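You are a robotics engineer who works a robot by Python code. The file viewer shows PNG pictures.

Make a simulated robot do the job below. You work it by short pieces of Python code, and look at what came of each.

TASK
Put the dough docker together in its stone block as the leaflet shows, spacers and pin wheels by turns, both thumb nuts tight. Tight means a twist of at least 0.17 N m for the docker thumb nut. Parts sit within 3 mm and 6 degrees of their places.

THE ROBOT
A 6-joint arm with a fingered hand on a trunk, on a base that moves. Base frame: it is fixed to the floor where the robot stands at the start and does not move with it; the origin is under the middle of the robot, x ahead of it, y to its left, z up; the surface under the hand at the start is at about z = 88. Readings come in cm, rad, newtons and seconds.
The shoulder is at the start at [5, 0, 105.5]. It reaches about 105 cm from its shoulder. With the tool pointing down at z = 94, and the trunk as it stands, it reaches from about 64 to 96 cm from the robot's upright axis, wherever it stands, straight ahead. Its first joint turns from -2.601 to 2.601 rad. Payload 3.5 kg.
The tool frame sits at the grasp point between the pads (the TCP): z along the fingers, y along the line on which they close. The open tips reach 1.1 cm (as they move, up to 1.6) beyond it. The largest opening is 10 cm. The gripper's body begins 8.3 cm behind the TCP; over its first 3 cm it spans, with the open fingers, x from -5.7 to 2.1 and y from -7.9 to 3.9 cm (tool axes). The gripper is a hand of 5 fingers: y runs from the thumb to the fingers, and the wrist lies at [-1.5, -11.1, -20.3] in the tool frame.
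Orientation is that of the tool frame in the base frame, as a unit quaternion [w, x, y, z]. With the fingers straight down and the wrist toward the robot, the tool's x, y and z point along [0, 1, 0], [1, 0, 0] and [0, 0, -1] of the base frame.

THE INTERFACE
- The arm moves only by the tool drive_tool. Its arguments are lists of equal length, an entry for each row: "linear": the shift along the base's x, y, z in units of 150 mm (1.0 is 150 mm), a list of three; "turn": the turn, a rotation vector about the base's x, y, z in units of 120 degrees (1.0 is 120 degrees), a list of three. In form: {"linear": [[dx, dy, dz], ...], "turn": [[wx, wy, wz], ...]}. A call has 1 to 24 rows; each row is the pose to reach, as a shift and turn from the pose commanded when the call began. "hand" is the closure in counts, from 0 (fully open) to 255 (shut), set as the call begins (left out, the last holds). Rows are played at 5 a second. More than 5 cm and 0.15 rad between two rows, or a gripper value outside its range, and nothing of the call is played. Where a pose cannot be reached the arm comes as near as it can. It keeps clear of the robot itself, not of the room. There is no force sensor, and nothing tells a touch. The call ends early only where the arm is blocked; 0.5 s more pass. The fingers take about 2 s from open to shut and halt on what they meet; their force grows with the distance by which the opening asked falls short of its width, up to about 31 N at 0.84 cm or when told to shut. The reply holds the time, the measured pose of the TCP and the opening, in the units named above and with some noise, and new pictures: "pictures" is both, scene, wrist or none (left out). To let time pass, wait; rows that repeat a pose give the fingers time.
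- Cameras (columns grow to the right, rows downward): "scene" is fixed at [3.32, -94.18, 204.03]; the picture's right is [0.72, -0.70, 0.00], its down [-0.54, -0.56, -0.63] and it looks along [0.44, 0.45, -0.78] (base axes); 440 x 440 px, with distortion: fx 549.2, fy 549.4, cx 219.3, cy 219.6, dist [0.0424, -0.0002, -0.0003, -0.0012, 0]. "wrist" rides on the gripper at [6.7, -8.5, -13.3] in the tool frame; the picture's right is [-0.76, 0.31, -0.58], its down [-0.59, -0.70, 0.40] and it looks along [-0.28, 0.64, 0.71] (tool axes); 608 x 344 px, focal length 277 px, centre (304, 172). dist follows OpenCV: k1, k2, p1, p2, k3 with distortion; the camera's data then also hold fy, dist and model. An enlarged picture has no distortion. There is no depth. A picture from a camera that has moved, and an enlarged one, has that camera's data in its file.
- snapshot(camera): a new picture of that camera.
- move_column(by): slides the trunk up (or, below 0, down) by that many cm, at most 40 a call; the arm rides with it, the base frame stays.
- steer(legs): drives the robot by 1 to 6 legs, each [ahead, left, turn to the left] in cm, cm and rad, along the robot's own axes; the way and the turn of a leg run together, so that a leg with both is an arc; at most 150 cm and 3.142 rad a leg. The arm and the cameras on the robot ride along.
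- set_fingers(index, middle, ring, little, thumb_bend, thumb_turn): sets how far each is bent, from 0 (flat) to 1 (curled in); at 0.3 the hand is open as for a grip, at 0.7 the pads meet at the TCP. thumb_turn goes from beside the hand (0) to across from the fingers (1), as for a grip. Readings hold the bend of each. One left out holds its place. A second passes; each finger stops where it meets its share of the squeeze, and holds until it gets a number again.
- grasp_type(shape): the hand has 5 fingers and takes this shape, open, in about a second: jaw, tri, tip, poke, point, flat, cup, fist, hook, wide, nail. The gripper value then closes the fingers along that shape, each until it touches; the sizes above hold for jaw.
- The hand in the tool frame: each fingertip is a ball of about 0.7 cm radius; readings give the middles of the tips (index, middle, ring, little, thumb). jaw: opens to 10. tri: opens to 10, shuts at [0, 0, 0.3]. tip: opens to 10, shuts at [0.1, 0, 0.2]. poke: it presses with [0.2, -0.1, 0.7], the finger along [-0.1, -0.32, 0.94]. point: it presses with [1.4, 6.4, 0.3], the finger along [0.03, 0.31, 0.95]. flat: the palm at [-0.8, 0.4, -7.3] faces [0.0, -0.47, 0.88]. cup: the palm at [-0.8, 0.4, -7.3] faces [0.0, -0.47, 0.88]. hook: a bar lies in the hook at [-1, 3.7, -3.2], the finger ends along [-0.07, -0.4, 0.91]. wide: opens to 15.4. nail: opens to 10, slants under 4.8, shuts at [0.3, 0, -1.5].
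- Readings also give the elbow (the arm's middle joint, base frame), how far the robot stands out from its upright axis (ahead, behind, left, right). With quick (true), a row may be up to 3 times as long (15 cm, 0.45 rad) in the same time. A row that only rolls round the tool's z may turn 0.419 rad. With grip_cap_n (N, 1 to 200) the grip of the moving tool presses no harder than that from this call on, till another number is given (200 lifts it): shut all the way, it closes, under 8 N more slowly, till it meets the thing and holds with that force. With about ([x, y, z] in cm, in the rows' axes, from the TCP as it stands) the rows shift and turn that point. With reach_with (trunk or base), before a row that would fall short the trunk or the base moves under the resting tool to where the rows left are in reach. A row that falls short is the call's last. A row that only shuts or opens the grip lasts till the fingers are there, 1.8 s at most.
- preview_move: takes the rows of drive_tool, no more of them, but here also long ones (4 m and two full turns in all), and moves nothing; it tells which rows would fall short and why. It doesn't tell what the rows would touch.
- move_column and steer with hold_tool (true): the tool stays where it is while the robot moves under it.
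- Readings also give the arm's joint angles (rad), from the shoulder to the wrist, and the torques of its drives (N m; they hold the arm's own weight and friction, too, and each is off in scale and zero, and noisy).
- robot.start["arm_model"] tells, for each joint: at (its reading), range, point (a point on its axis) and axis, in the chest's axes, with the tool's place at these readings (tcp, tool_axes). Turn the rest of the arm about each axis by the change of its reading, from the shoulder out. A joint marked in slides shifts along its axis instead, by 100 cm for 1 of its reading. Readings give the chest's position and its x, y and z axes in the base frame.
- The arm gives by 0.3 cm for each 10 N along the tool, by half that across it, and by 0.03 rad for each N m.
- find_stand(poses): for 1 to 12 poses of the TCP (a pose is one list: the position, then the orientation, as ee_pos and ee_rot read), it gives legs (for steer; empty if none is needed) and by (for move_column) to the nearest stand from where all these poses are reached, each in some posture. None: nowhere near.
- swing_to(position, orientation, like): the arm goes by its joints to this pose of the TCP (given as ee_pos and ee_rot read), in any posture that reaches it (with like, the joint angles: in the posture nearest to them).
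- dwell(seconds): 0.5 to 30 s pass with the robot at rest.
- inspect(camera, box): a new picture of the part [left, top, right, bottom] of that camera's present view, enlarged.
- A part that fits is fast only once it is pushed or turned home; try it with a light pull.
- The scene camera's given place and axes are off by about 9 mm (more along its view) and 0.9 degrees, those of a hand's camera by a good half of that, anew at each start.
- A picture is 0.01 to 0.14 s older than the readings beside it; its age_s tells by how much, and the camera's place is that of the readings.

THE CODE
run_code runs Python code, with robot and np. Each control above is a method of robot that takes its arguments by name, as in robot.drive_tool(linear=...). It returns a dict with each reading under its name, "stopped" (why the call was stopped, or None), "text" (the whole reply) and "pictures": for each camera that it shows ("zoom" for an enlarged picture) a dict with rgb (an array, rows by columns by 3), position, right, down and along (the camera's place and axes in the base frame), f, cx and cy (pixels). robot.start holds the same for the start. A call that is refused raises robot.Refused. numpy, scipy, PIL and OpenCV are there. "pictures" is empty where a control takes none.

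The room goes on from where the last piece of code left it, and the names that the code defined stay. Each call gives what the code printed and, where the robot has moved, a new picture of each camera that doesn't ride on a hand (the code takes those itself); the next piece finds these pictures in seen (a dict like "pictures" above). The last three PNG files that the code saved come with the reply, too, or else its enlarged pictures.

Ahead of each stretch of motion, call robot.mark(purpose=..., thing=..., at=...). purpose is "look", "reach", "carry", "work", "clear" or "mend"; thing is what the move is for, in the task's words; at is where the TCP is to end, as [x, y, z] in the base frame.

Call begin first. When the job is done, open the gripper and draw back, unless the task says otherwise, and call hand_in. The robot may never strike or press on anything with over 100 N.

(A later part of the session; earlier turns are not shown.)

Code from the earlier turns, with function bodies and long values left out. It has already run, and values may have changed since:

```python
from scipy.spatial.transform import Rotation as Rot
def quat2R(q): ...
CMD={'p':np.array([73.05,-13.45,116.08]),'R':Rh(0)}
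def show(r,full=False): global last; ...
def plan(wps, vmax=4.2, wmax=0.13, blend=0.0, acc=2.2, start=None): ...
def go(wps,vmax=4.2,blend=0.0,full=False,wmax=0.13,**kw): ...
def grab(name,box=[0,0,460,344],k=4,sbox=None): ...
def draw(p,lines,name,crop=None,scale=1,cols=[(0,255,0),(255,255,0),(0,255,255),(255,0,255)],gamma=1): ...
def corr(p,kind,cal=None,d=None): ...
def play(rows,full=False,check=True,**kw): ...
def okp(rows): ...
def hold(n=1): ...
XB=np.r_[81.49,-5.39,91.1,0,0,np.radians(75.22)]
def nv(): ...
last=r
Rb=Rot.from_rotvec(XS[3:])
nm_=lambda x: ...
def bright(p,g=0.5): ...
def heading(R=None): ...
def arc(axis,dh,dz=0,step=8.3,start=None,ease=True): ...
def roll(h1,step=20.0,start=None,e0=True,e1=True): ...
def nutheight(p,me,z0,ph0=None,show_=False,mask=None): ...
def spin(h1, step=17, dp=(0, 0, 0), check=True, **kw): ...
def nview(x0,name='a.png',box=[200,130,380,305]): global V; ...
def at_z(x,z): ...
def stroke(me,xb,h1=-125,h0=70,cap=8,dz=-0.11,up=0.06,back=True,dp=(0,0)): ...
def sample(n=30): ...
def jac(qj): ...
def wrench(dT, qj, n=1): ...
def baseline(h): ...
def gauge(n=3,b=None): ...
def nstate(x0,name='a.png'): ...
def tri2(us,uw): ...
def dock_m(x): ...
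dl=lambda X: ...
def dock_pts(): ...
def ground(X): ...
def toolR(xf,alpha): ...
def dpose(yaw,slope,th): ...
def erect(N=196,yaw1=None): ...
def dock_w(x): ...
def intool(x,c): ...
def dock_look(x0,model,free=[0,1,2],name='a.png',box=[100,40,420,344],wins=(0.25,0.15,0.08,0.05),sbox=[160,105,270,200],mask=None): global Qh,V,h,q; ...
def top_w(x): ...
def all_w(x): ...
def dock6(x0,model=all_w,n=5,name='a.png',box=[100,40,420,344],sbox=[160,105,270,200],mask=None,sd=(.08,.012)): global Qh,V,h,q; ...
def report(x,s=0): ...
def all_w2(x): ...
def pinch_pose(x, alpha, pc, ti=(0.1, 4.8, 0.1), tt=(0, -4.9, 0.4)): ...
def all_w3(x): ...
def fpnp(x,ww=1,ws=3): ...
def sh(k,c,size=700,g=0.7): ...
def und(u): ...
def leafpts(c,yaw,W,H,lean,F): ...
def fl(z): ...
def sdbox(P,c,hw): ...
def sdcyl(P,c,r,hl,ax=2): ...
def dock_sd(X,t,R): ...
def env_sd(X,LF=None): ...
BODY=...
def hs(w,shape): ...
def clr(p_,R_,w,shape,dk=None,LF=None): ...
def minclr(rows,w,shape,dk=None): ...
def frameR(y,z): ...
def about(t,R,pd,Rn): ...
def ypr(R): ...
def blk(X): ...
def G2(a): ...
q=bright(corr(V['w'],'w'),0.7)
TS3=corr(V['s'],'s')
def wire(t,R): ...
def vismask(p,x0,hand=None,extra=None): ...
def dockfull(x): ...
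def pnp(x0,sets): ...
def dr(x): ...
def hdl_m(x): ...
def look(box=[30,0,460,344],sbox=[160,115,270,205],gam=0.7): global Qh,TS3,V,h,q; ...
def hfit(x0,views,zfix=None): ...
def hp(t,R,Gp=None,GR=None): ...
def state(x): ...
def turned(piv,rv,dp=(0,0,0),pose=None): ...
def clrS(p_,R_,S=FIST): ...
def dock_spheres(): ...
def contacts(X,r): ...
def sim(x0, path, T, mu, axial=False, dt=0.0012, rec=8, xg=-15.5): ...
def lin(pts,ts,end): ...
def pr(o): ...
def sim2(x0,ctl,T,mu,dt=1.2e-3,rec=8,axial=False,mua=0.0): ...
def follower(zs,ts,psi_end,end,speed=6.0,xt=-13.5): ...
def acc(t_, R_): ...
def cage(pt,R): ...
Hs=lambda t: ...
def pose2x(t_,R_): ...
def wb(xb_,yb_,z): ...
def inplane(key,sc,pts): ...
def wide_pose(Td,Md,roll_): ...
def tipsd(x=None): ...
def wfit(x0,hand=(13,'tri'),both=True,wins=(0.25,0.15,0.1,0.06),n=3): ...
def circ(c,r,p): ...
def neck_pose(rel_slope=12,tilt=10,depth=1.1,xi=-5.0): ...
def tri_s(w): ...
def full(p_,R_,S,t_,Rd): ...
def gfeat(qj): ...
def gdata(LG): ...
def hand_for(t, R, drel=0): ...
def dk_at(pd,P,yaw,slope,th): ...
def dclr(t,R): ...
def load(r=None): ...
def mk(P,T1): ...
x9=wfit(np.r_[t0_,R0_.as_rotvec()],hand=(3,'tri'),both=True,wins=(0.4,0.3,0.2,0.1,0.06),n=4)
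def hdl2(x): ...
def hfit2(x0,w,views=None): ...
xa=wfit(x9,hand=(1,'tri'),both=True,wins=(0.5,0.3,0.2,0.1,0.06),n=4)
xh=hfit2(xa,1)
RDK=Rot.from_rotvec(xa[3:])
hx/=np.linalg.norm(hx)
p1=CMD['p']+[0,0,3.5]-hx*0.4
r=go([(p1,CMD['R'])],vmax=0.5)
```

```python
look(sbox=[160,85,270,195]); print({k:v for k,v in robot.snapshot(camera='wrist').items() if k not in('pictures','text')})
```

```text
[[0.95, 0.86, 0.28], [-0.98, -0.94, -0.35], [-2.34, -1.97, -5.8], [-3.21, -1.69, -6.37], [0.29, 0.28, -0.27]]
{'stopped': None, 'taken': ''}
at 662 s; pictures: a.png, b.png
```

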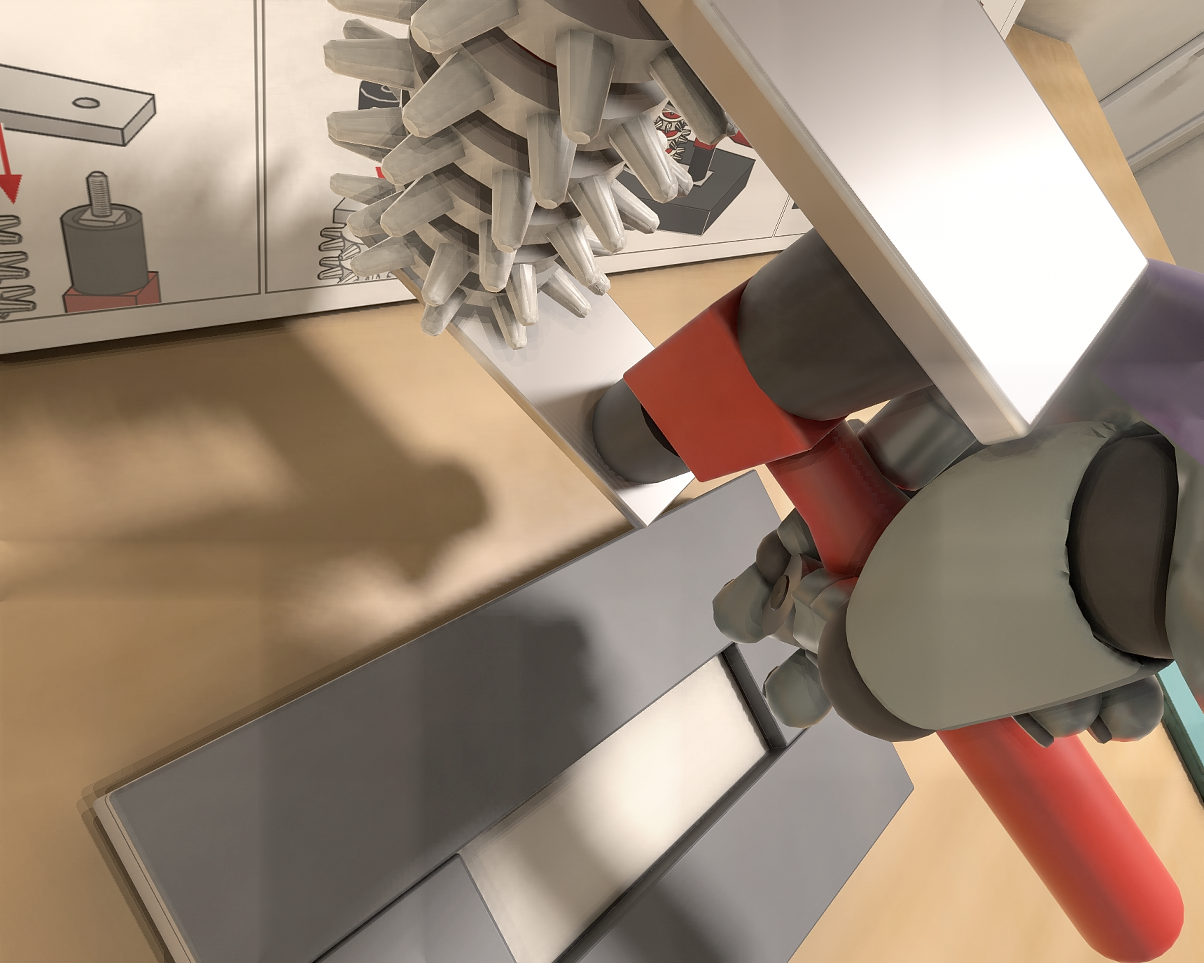

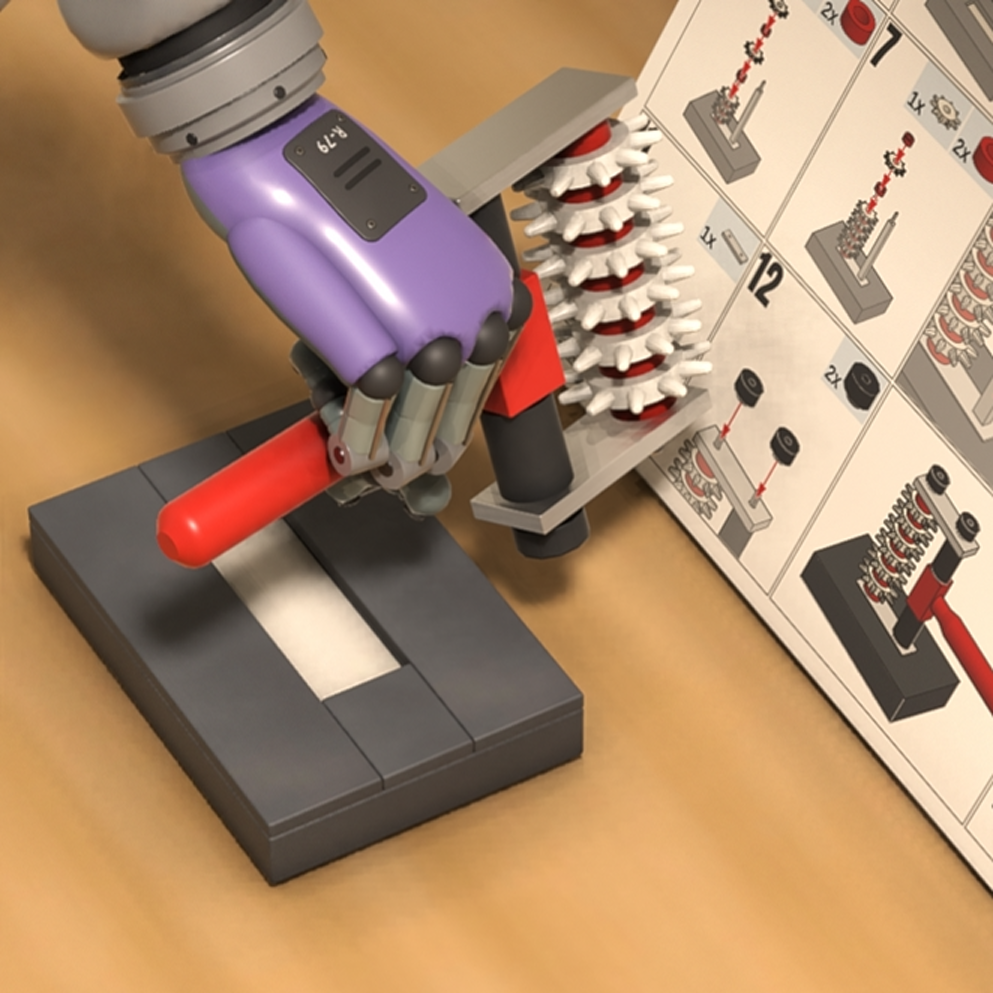

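```python
Lw=[((-4.3,-1.6,-.6),(1030,428)),((-4.3,1.6,-.6),(1148,262)),((-4.3,-1.6,0),(985,443)),((-4.3,-1.6,10.7),(648,525))]
Ls=[((4.3,-1.6,-.6),(566,68)),((4.3,1.6,-.6),(634,77)),((4.3,1.6,0),(638,93)),((-4.3,-1.6,10.7),(471,500)),((-4.3,1.6,10.7),(541,516)),((-4.3,1.6,11.3),(545,536)),((-4.3,-1.6,11.3),(476,518)),((4.3,1.6,10.7),(703,388)),((4.3,1.6,11.3),(709,403))]
R0_=dpose(10,0,-70); t0_=CMD['p']+[0,0,2]-R0_.apply([-6.5,0,5.3])
xb_=pnp(np.r_[t0_,R0_.as_rotvec()],[(q,.7,.3,Lw),(TS3,1.5,1,Ls)]); dr(xb_)
xb_=wfit(xb_,hand=(1,'tri'),both=True,wins=(0.2,0.1,0.06),n=2); state(xb_); print(tipsd(xb_))
xh=hfit2(xb_,1); state(xh); print(tipsd(xh))
```

```text
rms 1.44 max 3.6
[ 91.26  -5.58 104.2 ] yaw,slope,th [  5.6  -3.  -71. ] handle [83.62 -8.03 99.69] top [91.07 -9.19 93.82]
score 474 [ 91.24  -5.61 104.23] yaw,slope,th [  4.4  -2.4 -70.5] handle [83.6  -7.94 99.64] top [91.09 -9.3  93.86]
table 4.82 at [ 4.3 -1.6 11.3]
block 2.13 at [-4.3 -1.6 11.3]
leaf 2.36 at [ 4.3  1.6 11.3]
handle in tool [array([-0.45,  0.46, -3.72]), array([-6.35, -0.53, -3.15])] axes in tool [[0.98, 0.17, -0.09], [-0.19, 0.93, -0.31], [0.04, 0.32, 0.95]]
[[-5.93, -1.12, 9.26], [-8.06, -2.25, 8.02], [-9.06, -1.27, 2.48], [-9.81, -0.67, 2.0], [-6.62, -1.37, 8.53]]
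score 292 [ 91.22  -5.96 104.39] yaw,slope,th [ -2.    0.  -70.7] handle [83.57 -7.42 99.47] top [91.11 -9.6  94.01]
table 5.14 at [-4.3 -1.6 11.3]
block 2.09 at [-4.3 -1.6 11.3]
leaf 2.47 at [ 4.3  1.6 11.3]
handle in tool [array([-0.35,  0.01, -3.59]), array([-6.07, -1.63, -2.79])] axes in tool [[0.95, 0.27, -0.13], [-0.3, 0.91, -0.29], [0.04, 0.32, 0.95]]
[[-6.04, -0.75, 9.28], [-8.29, -1.62, 8.04], [-9.15, -0.55, 2.49], [-9.82, 0.13, 2.01], [-6.75, -0.92, 8.55]]
at 662 s; pictures: a.png, c.png, b.png
```

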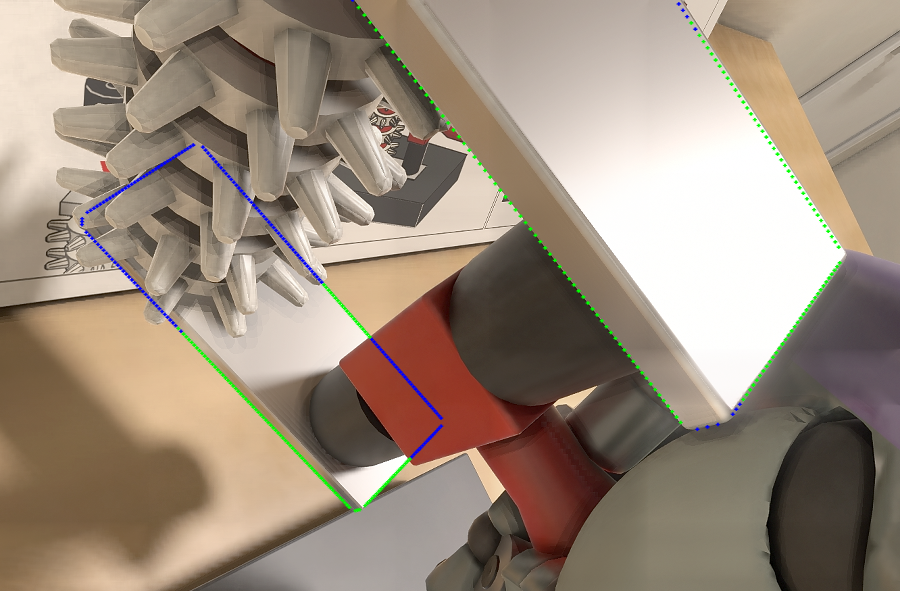

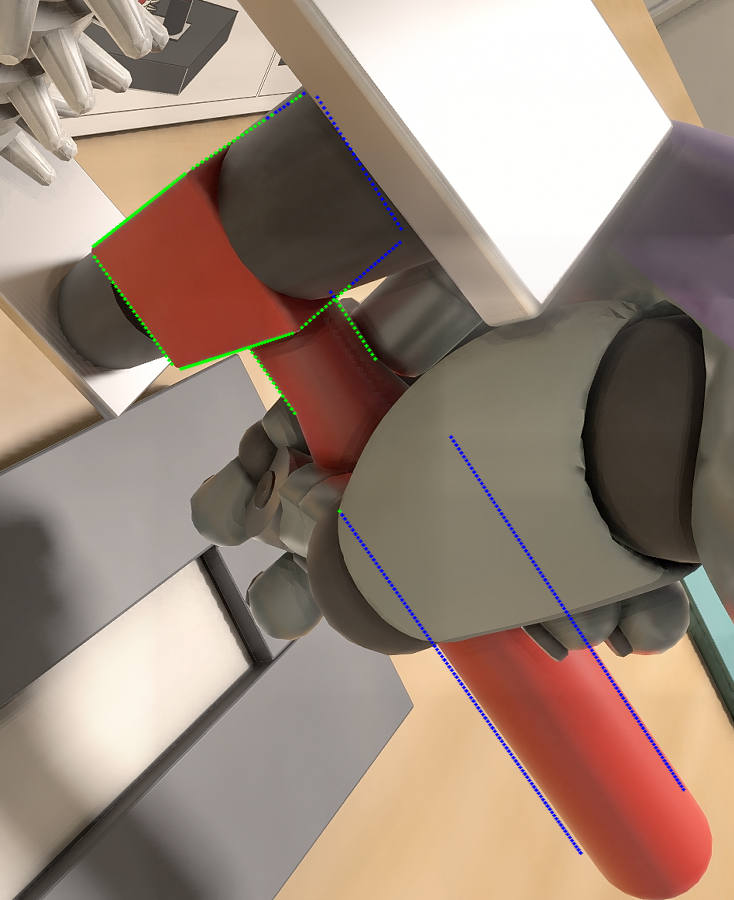

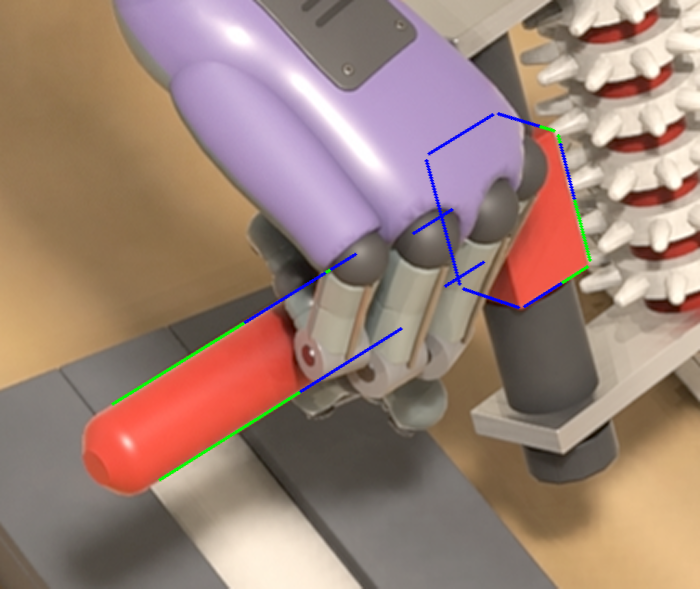

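```python
XDK=xb_.copy(); RDK=Rot.from_rotvec(xb_[3:]); XH=xh.copy()
Rm=quat2R(last['ee_rot']); tp=np.array(last['ee_pos'])+Rm.apply(last['fingertips'])
Rh_=Rot.from_rotvec(xh[3:]); axl=xh[:3]+Rh_.apply([[-16.6,0,5.3],[-2.7,0,5.3]])
draw(TS3,[t for t in tp]+[axl],'a.png',crop=[90,150,420,400],scale=3.4,gamma=0.7)
V2=grab(nv(),box=[230,60,608,344],k=4,sbox=[160,85,270,195]); q2=bright(corr(V2['w'],'w'),0.6); draw(q2,[t for t in tp]+[axl],'b.png',scale=0.8);
```

```text
at 662 s; pictures: a.png, b.png
```

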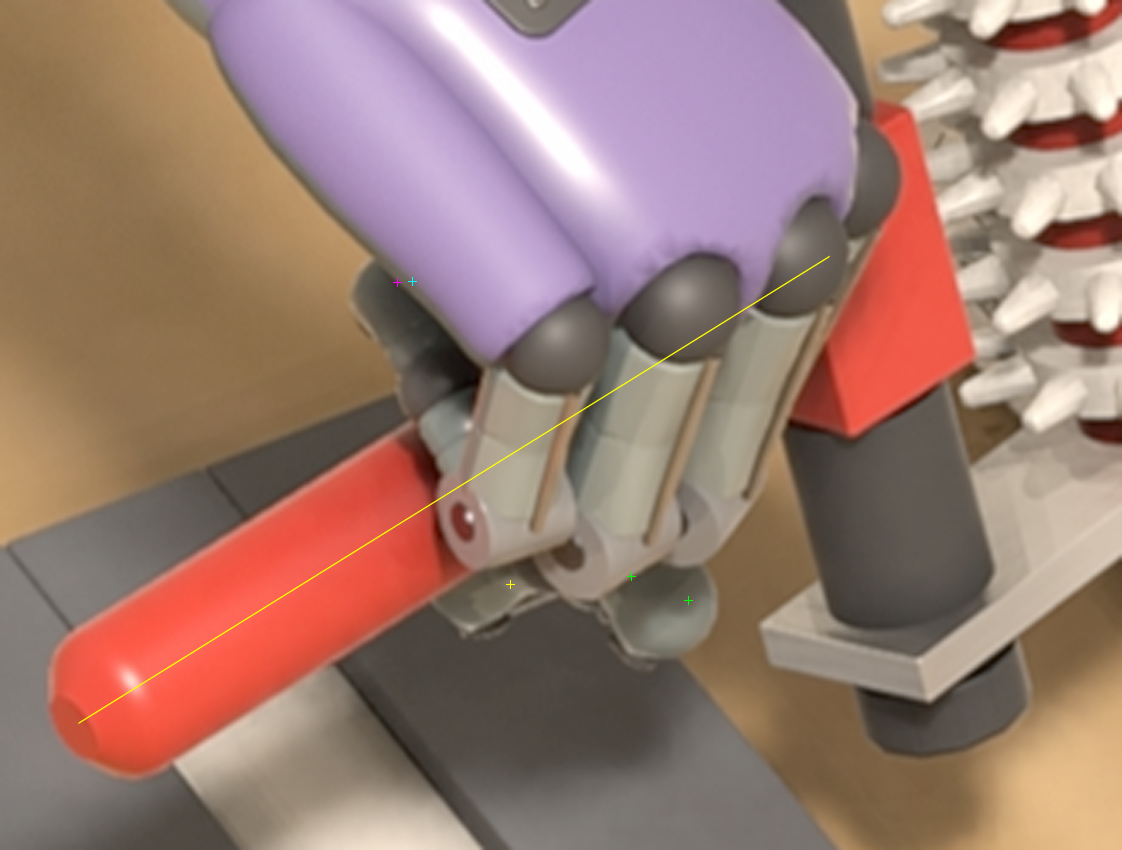

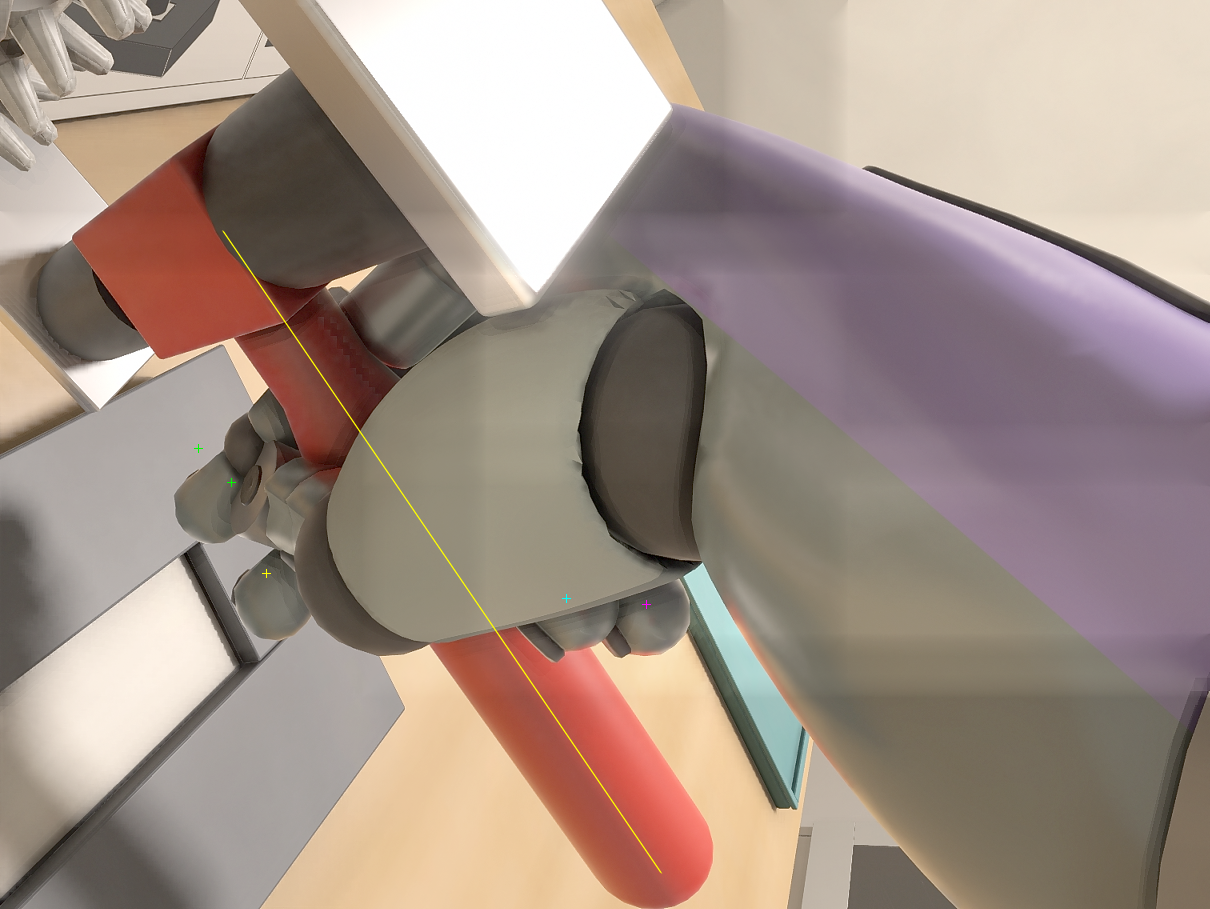

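```python
r=robot.dwell(seconds=0.5); show(r); print(r['fingertips'],r['bend'],load())
look(sbox=[160,85,270,195]); xc=wfit(XDK,hand=(1,'tri'),both=True,wins=(0.1,0.06),n=1); state(xc)
print(BODY)
```

```text
t 662.2 pos [84.01, -7.54, 95.74] err [-0.03 -0.11 -0.01] rot(deg) [-0.26  1.14 -0.62] w 0.02 stopped None
[[0.62, -0.32, -0.32], [-1.16, -1.49, -0.37], [-2.27, -1.96, -5.56], [-3.1, -1.73, -6.16], [0.02, 0.96, -0.4]] [0.75, 0.79, 1.0, 1.0, 0.74, 1.0] {1: (2.41, 0.736), 4: (-0.5, -0.112), 5: (0.08, 0.003), 6: (0.13, 0.004)}
[[0.62, -0.32, -0.32], [-1.16, -1.49, -0.37], [-2.27, -1.96, -5.56], [-3.1, -1.73, -6.16], [0.02, 0.96, -0.4]]
score 506 [ 91.24  -5.53 104.16] yaw,slope,th [  4.8  -2.6 -70. ] handle [83.59 -7.95 99.62] top [91.08 -9.33 93.83]
table 4.76 at [ 4.3 -1.6 11.3]
block 2.1 at [-3.9 -1.6 11.3]
leaf 2.35 at [ 4.3  1.6 11.3]
handle in tool [array([-0.44,  0.43, -3.74]), array([-6.34, -0.52, -3.2 ])] axes in tool [[0.98, 0.16, -0.09], [-0.18, 0.93, -0.32], [0.03, 0.33, 0.94]]
[(-4.6, 2.8, -7.0, 1.2), (-4.6, 2.7, -10.5, 1.2), (-4.6, -3, -9, 1.2), (-4.6, -6.5, -10.5, 1.2), (-2, 2.8, -7.0, 1.2), (-2, 2.7, -10.5, 1.2), (-2, -3, -9, 1.2), (-2, -6.5, -10.5, 1.2), (1.2, 2.8, -7.0, 1.2), (1.2, 2.7, -10.5, 1.2), (1.2, -3, -9, 1.2), (1.2, -6.5, -10.5, 1.2), (0, -6.0, -4.5, 1.4), (0.5, -5.8, -7.5, 1.9), (6.7, -8.5, -13.3, 2.4), (-1.5, -5, -13, 3.8), (-1.5, -8, -16.2, 4.2), (-1.5, -11.1, -20.3, 5.6)]
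at 662 s; pictures: scene, a.png, b.png
```

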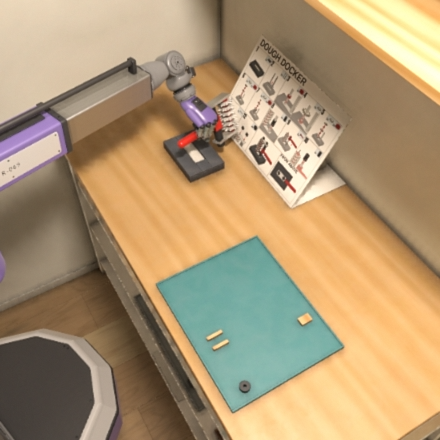

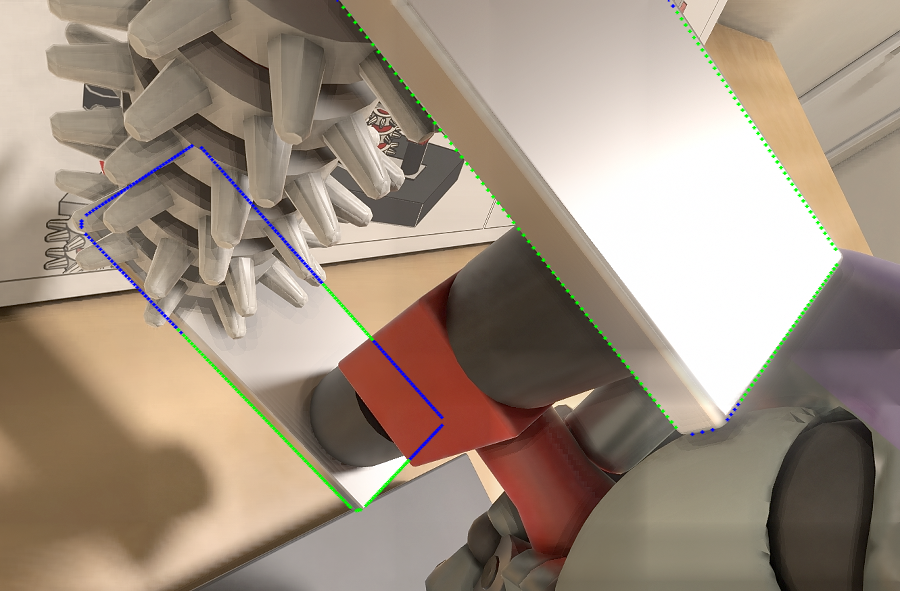

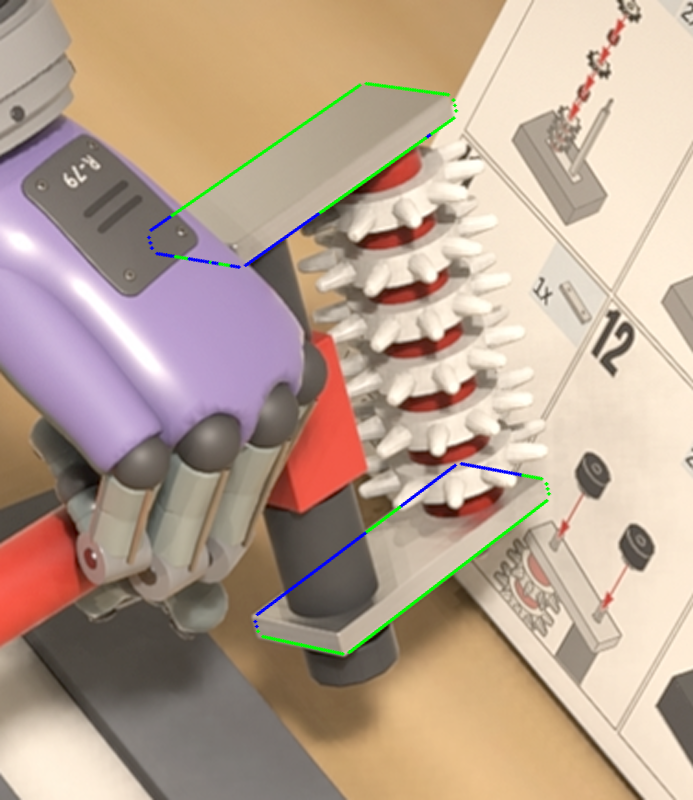

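```python
XDK=xc.copy(); RDK=Rot.from_rotvec(xc[3:]); Rm=quat2R(last['ee_rot'])
HUB=np.array([-2.7,0,5.3])
WR=np.array([(.62,-.32,-.32,.7),(.75,1.5,-1.3,.72),(.87,2.9,-3.0,.9),(.95,2.9,-5,.9),(-1.16,-1.49,-.37,.7),(-1.05,.5,-1.1,.72),(-.9,2.3,-2.6,.9),(0,.96,-.4,.7),(0,-1.2,-1.3,.85),(0,-3,-3.2,1.2),(0,-4.2,-5.3,1.5),(-2.27,-1.96,-5.56,.7),(-2.8,1.4,-3.6,.9),(-3.1,-1.73,-6.16,.7),(-4.4,.8,-4.3,.85)]+[b for b in BODY if b[:3]!=(0,-6.0,-4.5)])
def ingrip(xf,xh):
    # relative poses, taken against the commanded hand pose
    global HT,QH,DEL,PLAY
    Rh_=Rot.from_rotvec(xh[3:]); Rf=Rot.from_rotvec(xf[3:]); HT=CMD['R'].inv().apply(xf[:3]+Rf.apply(HUB)-CMD['p'])
    y_,s_,th_=ypr(Rh_); R0=dpose(y_,s_,0); zt=R0.inv().apply(CMD['R'].apply([0,0,1])); rho=np.degrees(np.arctan2(zt[2],-zt[1]))
    QH=dpose(y_,s_,rho).inv()*CMD['R']; DEL=th_-rho; PLAY=Rh_.inv()*Rf; print('rho %.1f delta %.1f'%(rho,DEL),'hub in tool',HT.round(2),'axis in tool',QH.inv().apply([1,0,0]).round(2),'play',np.degrees(PLAY.as_rotvec()).round(1)); return rho
def hpose(hub,psi,sig,rho): R=dpose(psi,sig,rho)*QH; return np.array(hub)-R.apply(HT),R
def dkof(p_,R_,delta=None,play=True):
    Rd=R_*QH.inv()*Rot.from_rotvec([-np.radians(DEL if delta is None else delta),0,0]); Rd=Rd*PLAY if play else Rd; return p_+R_.apply(HT)-Rd.apply(HUB),Rd
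def B2W(x,y,z): return XB[:3]+Rb.apply([x,y,z])
rho0=ingrip(xc,XH); hub0=CMD['p']+CMD['R'].apply(HT); print(hub0.round(2),blk(hub0).round(2), ypr(dkof(CMD['p'],CMD['R'])[1]).round(1))
def hub_for(th,gap=0,yb=3.55,xb=-2.7):
    c,s=np.cos(np.radians(th)),np.sin(np.radians(-th)); return B2W(xb,yb+7.45*c-1.25*s,max(7.45*s+1.25*c,6*s+1.6*c)+gap)
PSI=75.2
wps=[hpose(hub0+[-2.5,-.3,1.0],10,1,rho0+2),hpose((hub0+hub_for(-44))/2*[1,1,0]+[0,0,hub0[2]+1.0],40,2,14),hpose(hub_for(-44,1.6),70,3,26),hpose(hub_for(-44,1.0),72,3,27.5)]
rows=plan(wps,vmax=1.6,wmax=0.10,blend=1.0); print(len(rows),okp(rows))
for p_,R_ in rows[::2]+rows[-1:]: t_,Rd=dkof(p_,R_); print(p_.round(1),ypr(Rd).round(0),dclr(t_,Rd),clrS(p_,R_,WR))
w2=[hpose(hub_for(th),PSI,3,rho) for th,rho in[(-44,27.5),(-33,5),(-20,-20),(-8,-44)]]
print(okp(wps+w2+[hpose(B2W(-2.7,5,8),PSI,2,10),hpose(B2W(-2.7,0,5.3),PSI,2,55)]))
for (p_,R_),dl_ in zip(w2+[hpose(B2W(-2.7,0,5.3),PSI,2,55)],(-71.5,-38,0,36,35)): t_,Rd=dkof(p_,R_,dl_,False); print(p_.round(1),ypr(Rd).round(0),dclr(t_,Rd),full(p_,R_,WR,t_,Rd))
```

```text
rho 1.9 delta -72.6 hub in tool [ 3.81  1.25 -4.02] axis in tool [ 0.95  0.28 -0.11] play [-0.8 -0.2 -7.2]
[88.47 -7.58 99.3 ] [-0.32 -7.31  8.2 ] [  4.8  -2.6 -70. ]
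14 (False, 'would fall short: row 13, 14 (row 13: joint 3 at its end (1 is at the shoulder); short by 0.9 cm and 0.087 rad; the last pose is in reach with the trunk moved by -30.0 cm; with reach_with the robot looks for a place from which the rows are in reach)\nfingertips at the last pose, as now bent (base frame): [[72.8, -9.9, 94.7], [71.6, -11.5, 94.8], [68.9, -11.5, 99.3], [68.7, -12.1, 100.1], [73.9, -10.5, 95.6]]')
[83.  -8.  96.1] [ 10.  -2. -69.] {'table': 5.2, 'block': 2.5, 'leaf': 3.3} {'table': 7.6, 'block': 4.6, 'leaf': 12.8}
[81.2 -8.9 96.7] [ 21.  -2. -66.] {'table': 5.9, 'block': 3.1, 'leaf': 5.4} {'table': 8.2, 'block': 5.1, 'leaf': 14.3}
[79.8 -9.4 96.7] [ 31.  -1. -63.] {'table': 6.1, 'block': 3.1, 'leaf': 7.3} {'table': 8.1, 'block': 5.1, 'leaf': 15.4}
[78.5 -9.9 96.7] [ 42.  -2. -59.] {'table': 6.1, 'block': 3.1, 'leaf': 9.3} {'table': 8.1, 'block': 5.1, 'leaf': 16.6}
[ 76.8 -10.2  96.4] [ 52.  -2. -55.] {'table': 6.0, 'block': 2.9, 'leaf': 11.9} {'table': 7.8, 'block': 4.7, 'leaf': 18.1}
[ 75.1 -10.3  95.9] [ 63.  -1. -51.] {'table': 5.6, 'block': 2.6, 'leaf': 14.8} {'table': 7.2, 'block': 4.2, 'leaf': 19.6}
[ 73.3 -10.4  95.4] [ 73.  -2. -46.] {'table': 5.1, 'block': 2.1, 'leaf': 17.8} {'table': 6.6, 'block': 3.8, 'leaf': 21.0}
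[ 73.2 -10.5  94.7] [ 77.  -2. -44.] {'table': 4.5, 'block': 1.5, 'leaf': 18.3} {'table': 5.9, 'block': 3.2, 'leaf': 20.9}
(False, 'would fall short: row 3, 4, 5, 6, 10 (row 3: joint 3 at its end (1 is at the shoulder); short by 1.3 cm and 0.122 rad; another posture of the arm reaches the last pose; with reach_with the robot looks for a place from which the rows are in reach)\nfingertips at the last pose, as now bent (base frame): [[82.2, -12.4, 93.8], [81.1, -14.0, 93.6], [76.6, -13.6, 96.5], [76.1, -14.2, 97.2], [82.8, -12.8, 95.2]]')
[ 73.4 -10.4  93.7] [ 75.   3. -44.] {'table': 3.7, 'block': 0.7, 'leaf': 17.9} {'table': 4.89, 'block': 2.24, 'leaf': 20.41, 'base': 0.35, 'top': 2.47, 'slv': 1.06, 'hub': 0.55, 'whl': 3.87, 'hdl': 0.06, 'nut': 3.16, 'stud': 8.09}
[71.1 -9.8 92.4] [ 75.   3. -33.] {'table': 3.5, 'block': 0.4, 'leaf': 18.5} {'table': 3.93, 'block': 2.12, 'leaf': 21.23, 'base': 0.43, 'top': 2.25, 'slv': 0.47, 'hub': 0.39, 'whl': 4.21, 'hdl': 0.11, 'nut': 2.96, 'stud': 7.48}
[68.6 -9.2 91.3] [ 75.   3. -20.] {'table': 3.1, 'block': 0.1, 'leaf': 19.2} {'table': 2.6, 'block': 2.09, 'leaf': 20.0, 'base': 2.09, 'top': 2.16, 'slv': 0.34, 'hub': 0.13, 'whl': 3.9, 'hdl': 0.14, 'nut': 2.89, 'stud': 7.15}
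[66.8 -8.7 90.8] [75.  3. -8.] {'table': 2.6, 'block': -0.1, 'leaf': 19.6} {'table': 1.71, 'block': 1.33, 'leaf': 17.6, 'base': 3.06, 'top': 0.53, 'slv': -0.3, 'hub': 0.28, 'whl': 3.33, 'hdl': 0.13, 'nut': 1.27, 'stud': 6.06}
[ 82.4 -12.9  94.1] [75.  2. 90.] {'table': 2.4, 'block': -0.7, 'leaf': 12.5} {'table': 2.95, 'block': 0.9, 'leaf': 12.45, 'base': 3.08, 'top': 0.55, 'slv': -0.27, 'hub': 0.28, 'whl': 3.34, 'hdl': 0.13, 'nut': 1.3, 'stud': 6.08}
at 662 s; pictures: scene
```

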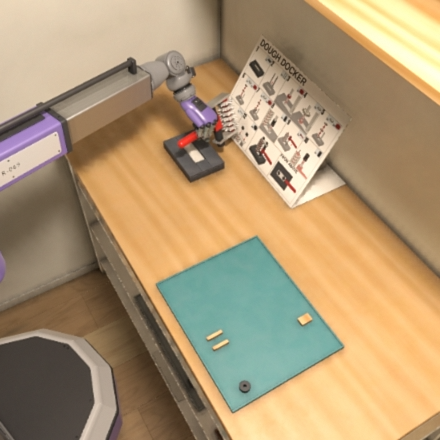

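```python
WC=np.array([-1.5,-11.1,-20.3])
def wd(p_,R_,sx=10.1): 
    W=p_+R_.apply(WC)-[sx,0,120.75]; f=W/np.linalg.norm(W); fl_=R_.apply([0,.6024,.7982]); return round(float(np.linalg.norm(W)),1),round(float(np.degrees(np.arccos(f@fl_))))
print(wd(CMD['p'],CMD['R']),last['joint angles'])
for p_,R_ in wps+w2+[hpose(B2W(-2.7,5,8),PSI,2,10),hpose(B2W(-2.7,0,7),PSI,2,45),hpose(B2W(-2.7,0,5.3),PSI,2,55)]: print(p_.round(1),wd(p_,R_),wd(p_,R_,5.1),(p_+R_.apply(WC)).round(1))
for th,rho in[(-55,16),(-50,21)]: print(th,wd(*hpose(hub_for(th,1),72,3,rho)),wd(*hpose(hub_for(th,0),72,3,rho)))
```

```text
(72.3, 85) [-0.049, 1.506, 0.0, 0.248, -0.661, -1.511, 1.375]
[81.7 -8.8 96.7] (67.1, 77) (72.1, 77) [ 77.1   2.2 116.6]
[ 77.9 -10.1  96.7] (56.4, 50) (61.4, 51) [ 66.1  -0.5 114.2]
[ 72.9 -10.4  95.3] (46.6, 14) (51.4, 16) [ 54.7  -7.  109.3]
[ 73.2 -10.5  94.7] (46.8, 11) (51.6, 13) [ 54.5  -7.5 108.2]
[ 73.4 -10.4  93.7] (47.3, 10) (52.1, 12) [ 54.7  -8.6 107.2]
[71.1 -9.8 92.4] (50.3, 39) (55.2, 40) [ 58.7  -9.9 112. ]
[68.6 -9.2 91.3] (56.9, 68) (61.7, 68) [ 65.3 -11.9 114.1]
[66.8 -8.7 90.8] (64.7, 91) (69.5, 91) [ 72.8 -13.8 112.6]
[ 75.3 -11.   95.4] (52.8, 37) (57.6, 38) [ 61.4 -10.4 113.9]
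[ 82.  -12.8  95.4] (54.2, 10) (58.8, 8) [ 60.3  -9.7 102.7]
[ 82.4 -12.9  94.1] (55.6, 25) (60.1, 23) [59.8 -9.4 97.5]
-55 (49.4, 28) (49.6, 27)
-50 (48.1, 21) (48.3, 20)
at 662 s; pictures: none, as the robot has not moved
```

```python
wps=[hpose(hub0+[-2.5,-.3,1.0],10,1,rho0+1),hpose((hub0+hub_for(-55))/2*[1,1,0]+[0,0,hub0[2]+1.0],38,2,8),hpose(hub_for(-56,1.4),68,3,15),hpose(hub_for(-56,0.5),72,3,15.5)]
rows=plan(wps,vmax=1.3,wmax=0.085,blend=1.0); print(len(rows),okp(rows)[0],min(wd(*r_)[0] for r_ in rows))
C=[dclr(*dkof(*r_)) for r_ in rows]; print({k:min(c[k] for c in C) for k in C[0]},ypr(dkof(*rows[-1])[1]).round(1))
robot.mark(purpose='mend',thing='docker (carry it to the block to roll it upright)',at=rows[-1][0].round(1).tolist())
r=play(rows); print(r['fingertips'],r['bend'],load(),r['joint angles']); look(sbox=[140,95,250,205])
```

```text
16 True 49.6
{'table': 4.4, 'block': 1.4, 'leaf': 3.2} [ 77.9  -1.2 -56.1]
t 667.1 pos [73.78, -10.62, 94.69] err [-0.04 -0.04 -0.11] rot(deg) [-0.86 -0.26 -0.52] w 0.02 stopped None
[[0.68, -0.3, -0.21], [-1.16, -1.49, -0.37], [-2.27, -1.96, -5.56], [-3.25, -1.79, -6.23], [0.07, 1.19, -0.33]] [0.75, 0.79, 1.0, 1.0, 0.72, 1.0] {1: (1.8, 0.647), 4: (0.27, 0.006), 5: (0.55, 0.159), 6: (0.14, 0.007)} [0.175, 1.389, 0.0, 0.016, -0.03, -0.483, -0.147]
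[[0.68, -0.3, -0.21], [-1.16, -1.49, -0.37], [-2.27, -1.96, -5.56], [-3.25, -1.79, -6.23], [0.07, 1.19, -0.33]]
at 668 s; pictures: scene, a.png, b.png
```

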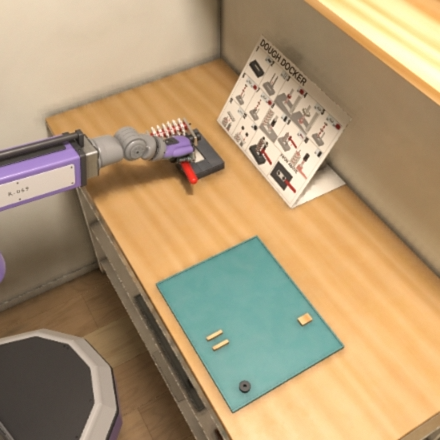

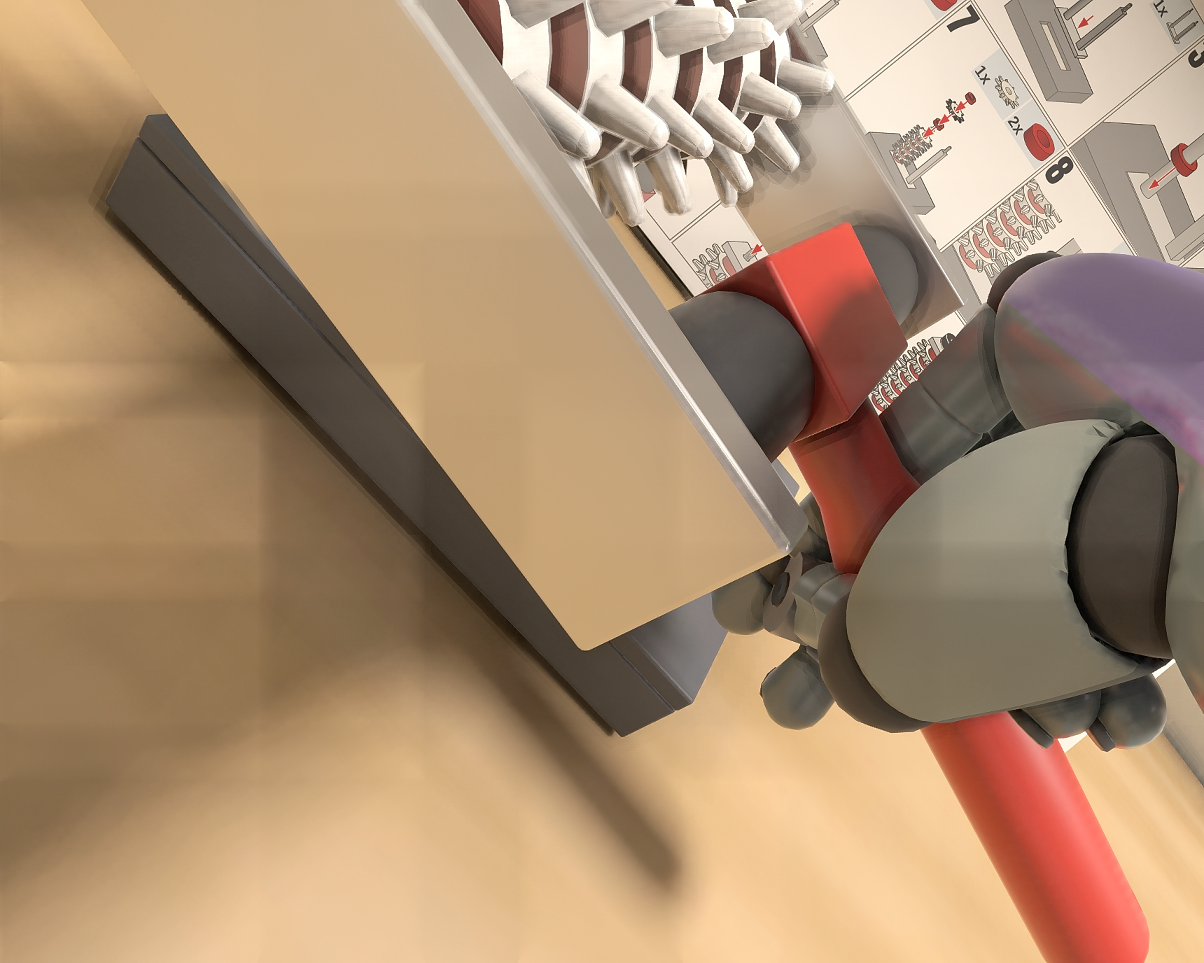

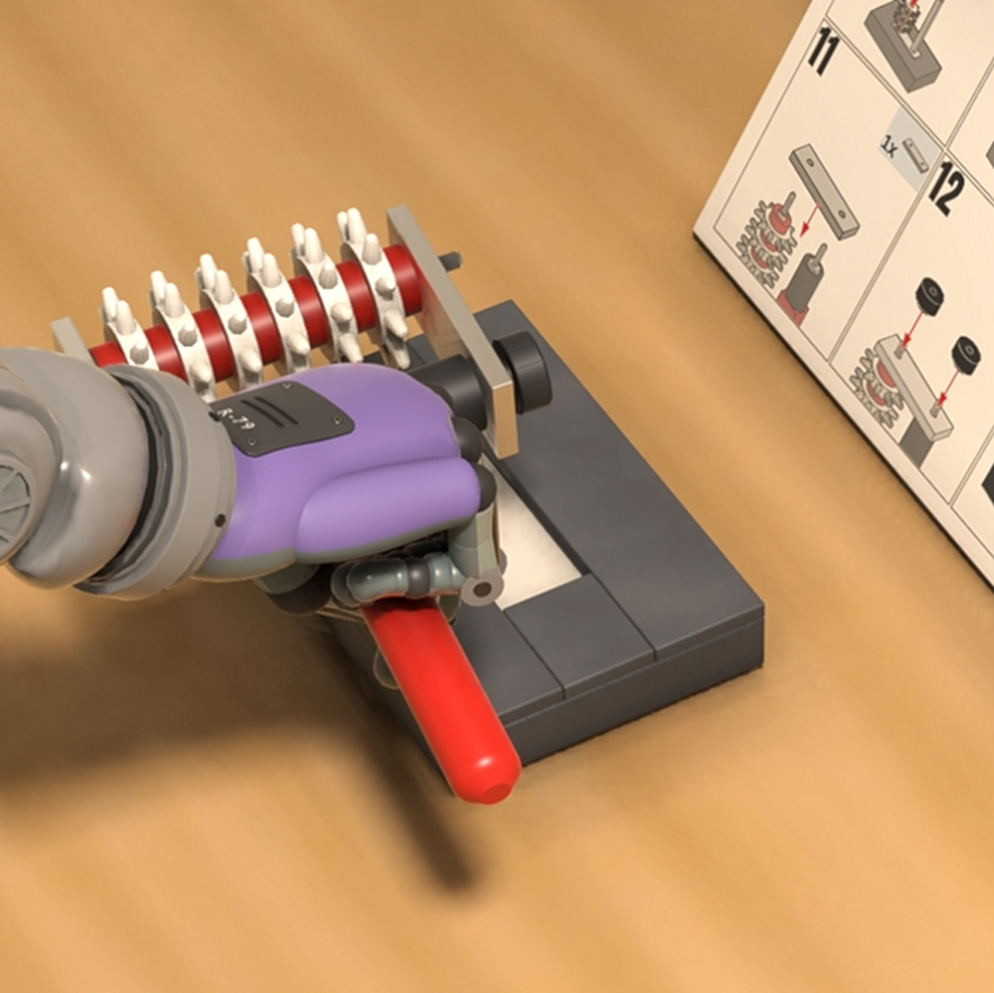

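```python
Lw=[((-4.3,-1.6,-.6),(585,651)),((-4.3,1.6,-.6),(788,555)),((-4.3,1.6,0),(809,525)),((-4.3,1.6,10.7),(962,306))]
Ls=[((4.3,1.6,10.7),(387,211)),((4.3,1.6,11.3),(403,206)),((-4.3,1.6,10.7),(495,387)),((-4.3,1.6,11.3),(513,382)),((-4.3,-1.6,10.7),(500,458)),((-4.3,-1.6,11.3),(518,453)),((4.3,1.6,-.6),(52,323)),((4.3,1.6,0),(68,319))]
R0_=dpose(75,0,0); t0_=CMD['p']+CMD['R'].apply(HT)-R0_.apply(HUB)
xd=pnp(np.r_[t0_,R0_.as_rotvec()],[(q,.7,.3,Lw),(TS3,1.5,1,Ls)]); dr(xd)
xd=wfit(xd,hand=(1,'tri'),both=True,wins=(0.2,0.1,0.06),n=2); state(xd)
xh=hfit2(xd,1); state(xh); print(tipsd(xh)); ingrip(xd,xh)
```

```text
rms 0.82 max 2.0
[70.11 -1.72 99.09] yaw,slope,th [70.   2.4  2.6] handle [ 72.38 -10.64  99.  ] top [80.42 -5.5  99.58]
score 298 [70.11 -1.73 99.16] yaw,slope,th [70.3  3.3  2.1] handle [ 72.43 -10.63  98.92] top [80.45 -5.46 99.57]
table 8.7 at [ 2.4 -2.6  1.2]
block 5.82 at [ 2.4 -2.6  6. ]
leaf 17.69 at [ 4.3 -1.6 11.3]
handle in tool [array([-0.18,  0.01, -4.42]), array([-5.84, -1.83, -3.68])] axes in tool [[0.94, 0.31, -0.12], [-0.19, 0.19, -0.96], [-0.27, 0.93, 0.24]]
score 279 [70.   -1.71 99.51] yaw,slope,th [70.2  9.7  3. ] handle [ 72.33 -10.56  98.5 ] top [ 80.3   -5.53 100.08]
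table 7.89 at [-16.4  -1.1   5.2]
block 6.26 at [-9.4 -1.1  5.4]
leaf 18.11 at [-4.3 -1.6 11.3]
handle in tool [array([-0.08, -0.18, -4.12]), array([-5.57, -2.17, -2.75])] axes in tool [[0.92, 0.33, -0.23], [-0.29, 0.14, -0.95], [-0.28, 0.93, 0.23]]
[[-7.24, -3.94, 5.86], [-9.28, -3.43, 5.23], [-9.27, 1.74, 3.93], [-9.95, 2.68, 4.22], [-7.28, -3.44, 7.4]]
rho 15.9 delta -12.9 hub in tool [ 3.92  1.26 -4.79] axis in tool [ 0.92  0.34 -0.21] play [ 0.9  0.4 -6.4]
at 668 s; pictures: a.png, c.png, b.png
```

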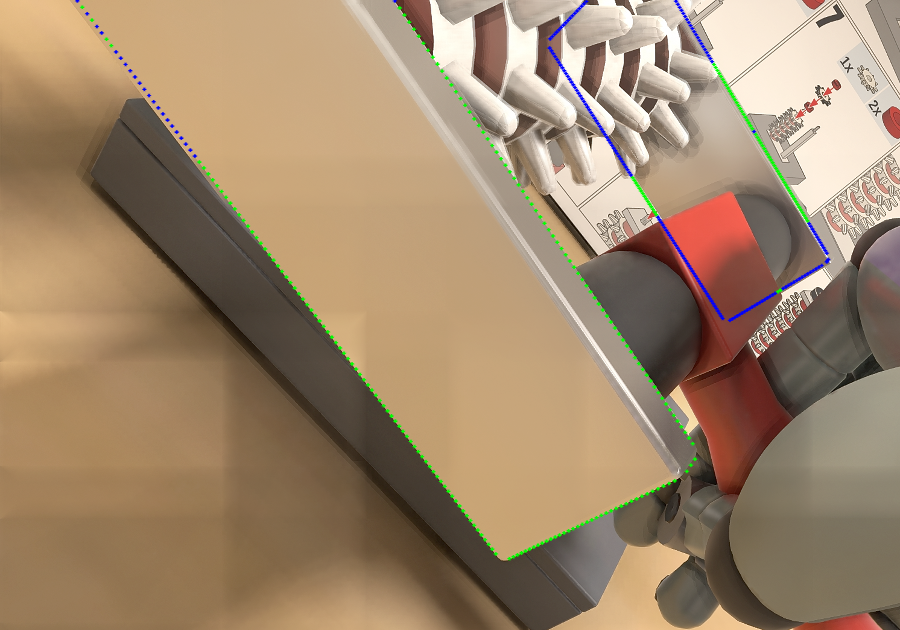

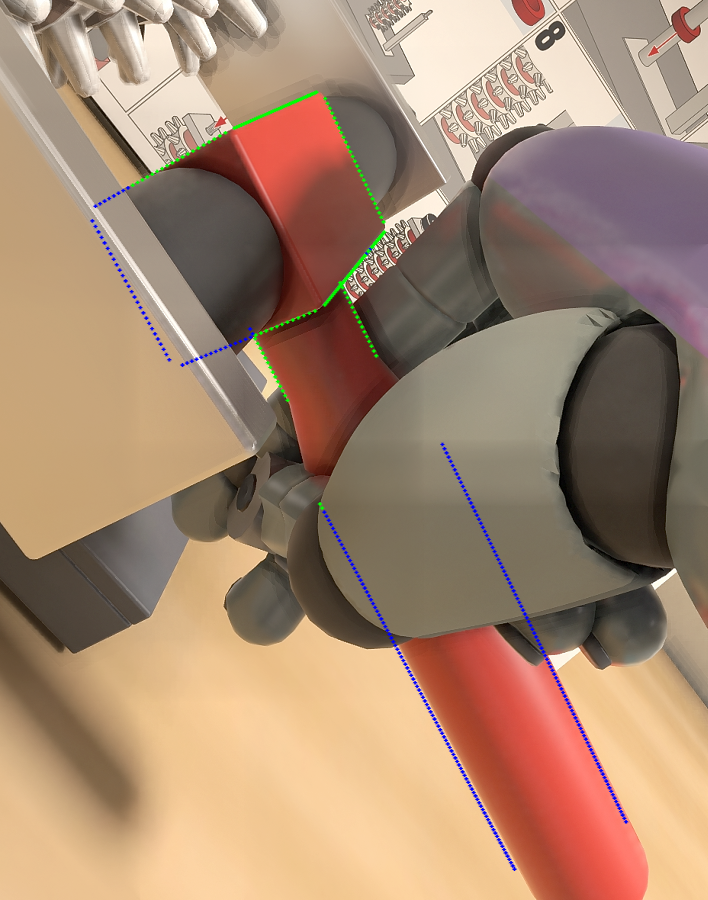

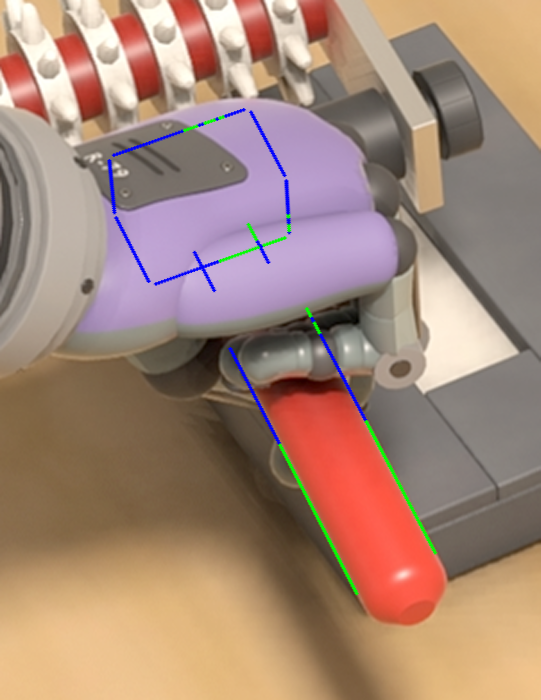

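```python
XDK=xd.copy(); RDK=Rot.from_rotvec(xd[3:]); XH=xh.copy()
path=[(-14,1.6,-1),(-19,0.25,-6),(-18,0,-14),(-15,0,-26)]
wps=[hpose(hub_for(th,g),PSI,6,rho) for th,g,rho in path]
for (th,g,rho),(p_,R_) in zip(path,wps): t_,Rd=dkof(p_,R_,th-rho); print(p_.round(1),ypr(Rd).round(0),dclr(t_,Rd),clrS(p_,R_,WR),wd(p_,R_))
p_,R_=hpose(hub_for(-9,0),PSI,6,-44); print(clrS(p_,R_,WR),wd(p_,R_))
rows=plan([(*wps[0],1.3),(*wps[1],0.6),(*wps[2],0.3),(*wps[3],0.3)],wmax=0.06,blend=0.3); print(len(rows),okp(rows)[0])
C=[dclr(*dkof(*r_)) for r_ in rows]; print([c['block'] for c in C]); print([clrS(*r_,WR)['block'] for r_ in rows])
```

```text
[69.6 -9.8 91.4] [ 77.  -0. -15.] {'table': 4.1, 'block': 1.5, 'leaf': 19.9} {'table': 2.9, 'block': 2.6, 'leaf': 21.6} (51.2, 47)
[69.5 -9.8 90.7] [ 78.   0. -20.] {'table': 3.1, 'block': 0.3, 'leaf': 19.3} {'table': 2.2, 'block': 1.7, 'leaf': 20.6} (53.0, 52)
[69.  -9.6 90.4] [ 78.   0. -19.] {'table': 2.8, 'block': 0.0, 'leaf': 19.3} {'table': 1.7, 'block': 1.5, 'leaf': 19.8} (55.5, 61)
[68.1 -9.4 90.2] [ 77.  -0. -16.] {'table': 2.6, 'block': -0.0, 'leaf': 19.4} {'table': 1.4, 'block': 1.9, 'leaf': 19.1} (59.3, 74)
{'table': 1.2, 'block': 0.5, 'leaf': 17.1} (65.2, 92)
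13 True
[5.1, 4.2, 3.3, 2.4, 2.0, 1.2, 0.4, -0.1, -0.4, -0.1, 0.2, 0.5, 0.5]
[2.9, 2.4, 2.2, 2.3, 2.7, 2.4, 1.8, 1.6, 1.6, 1.6, 1.6, 1.7, 1.9]
at 668 s; pictures: scene
```

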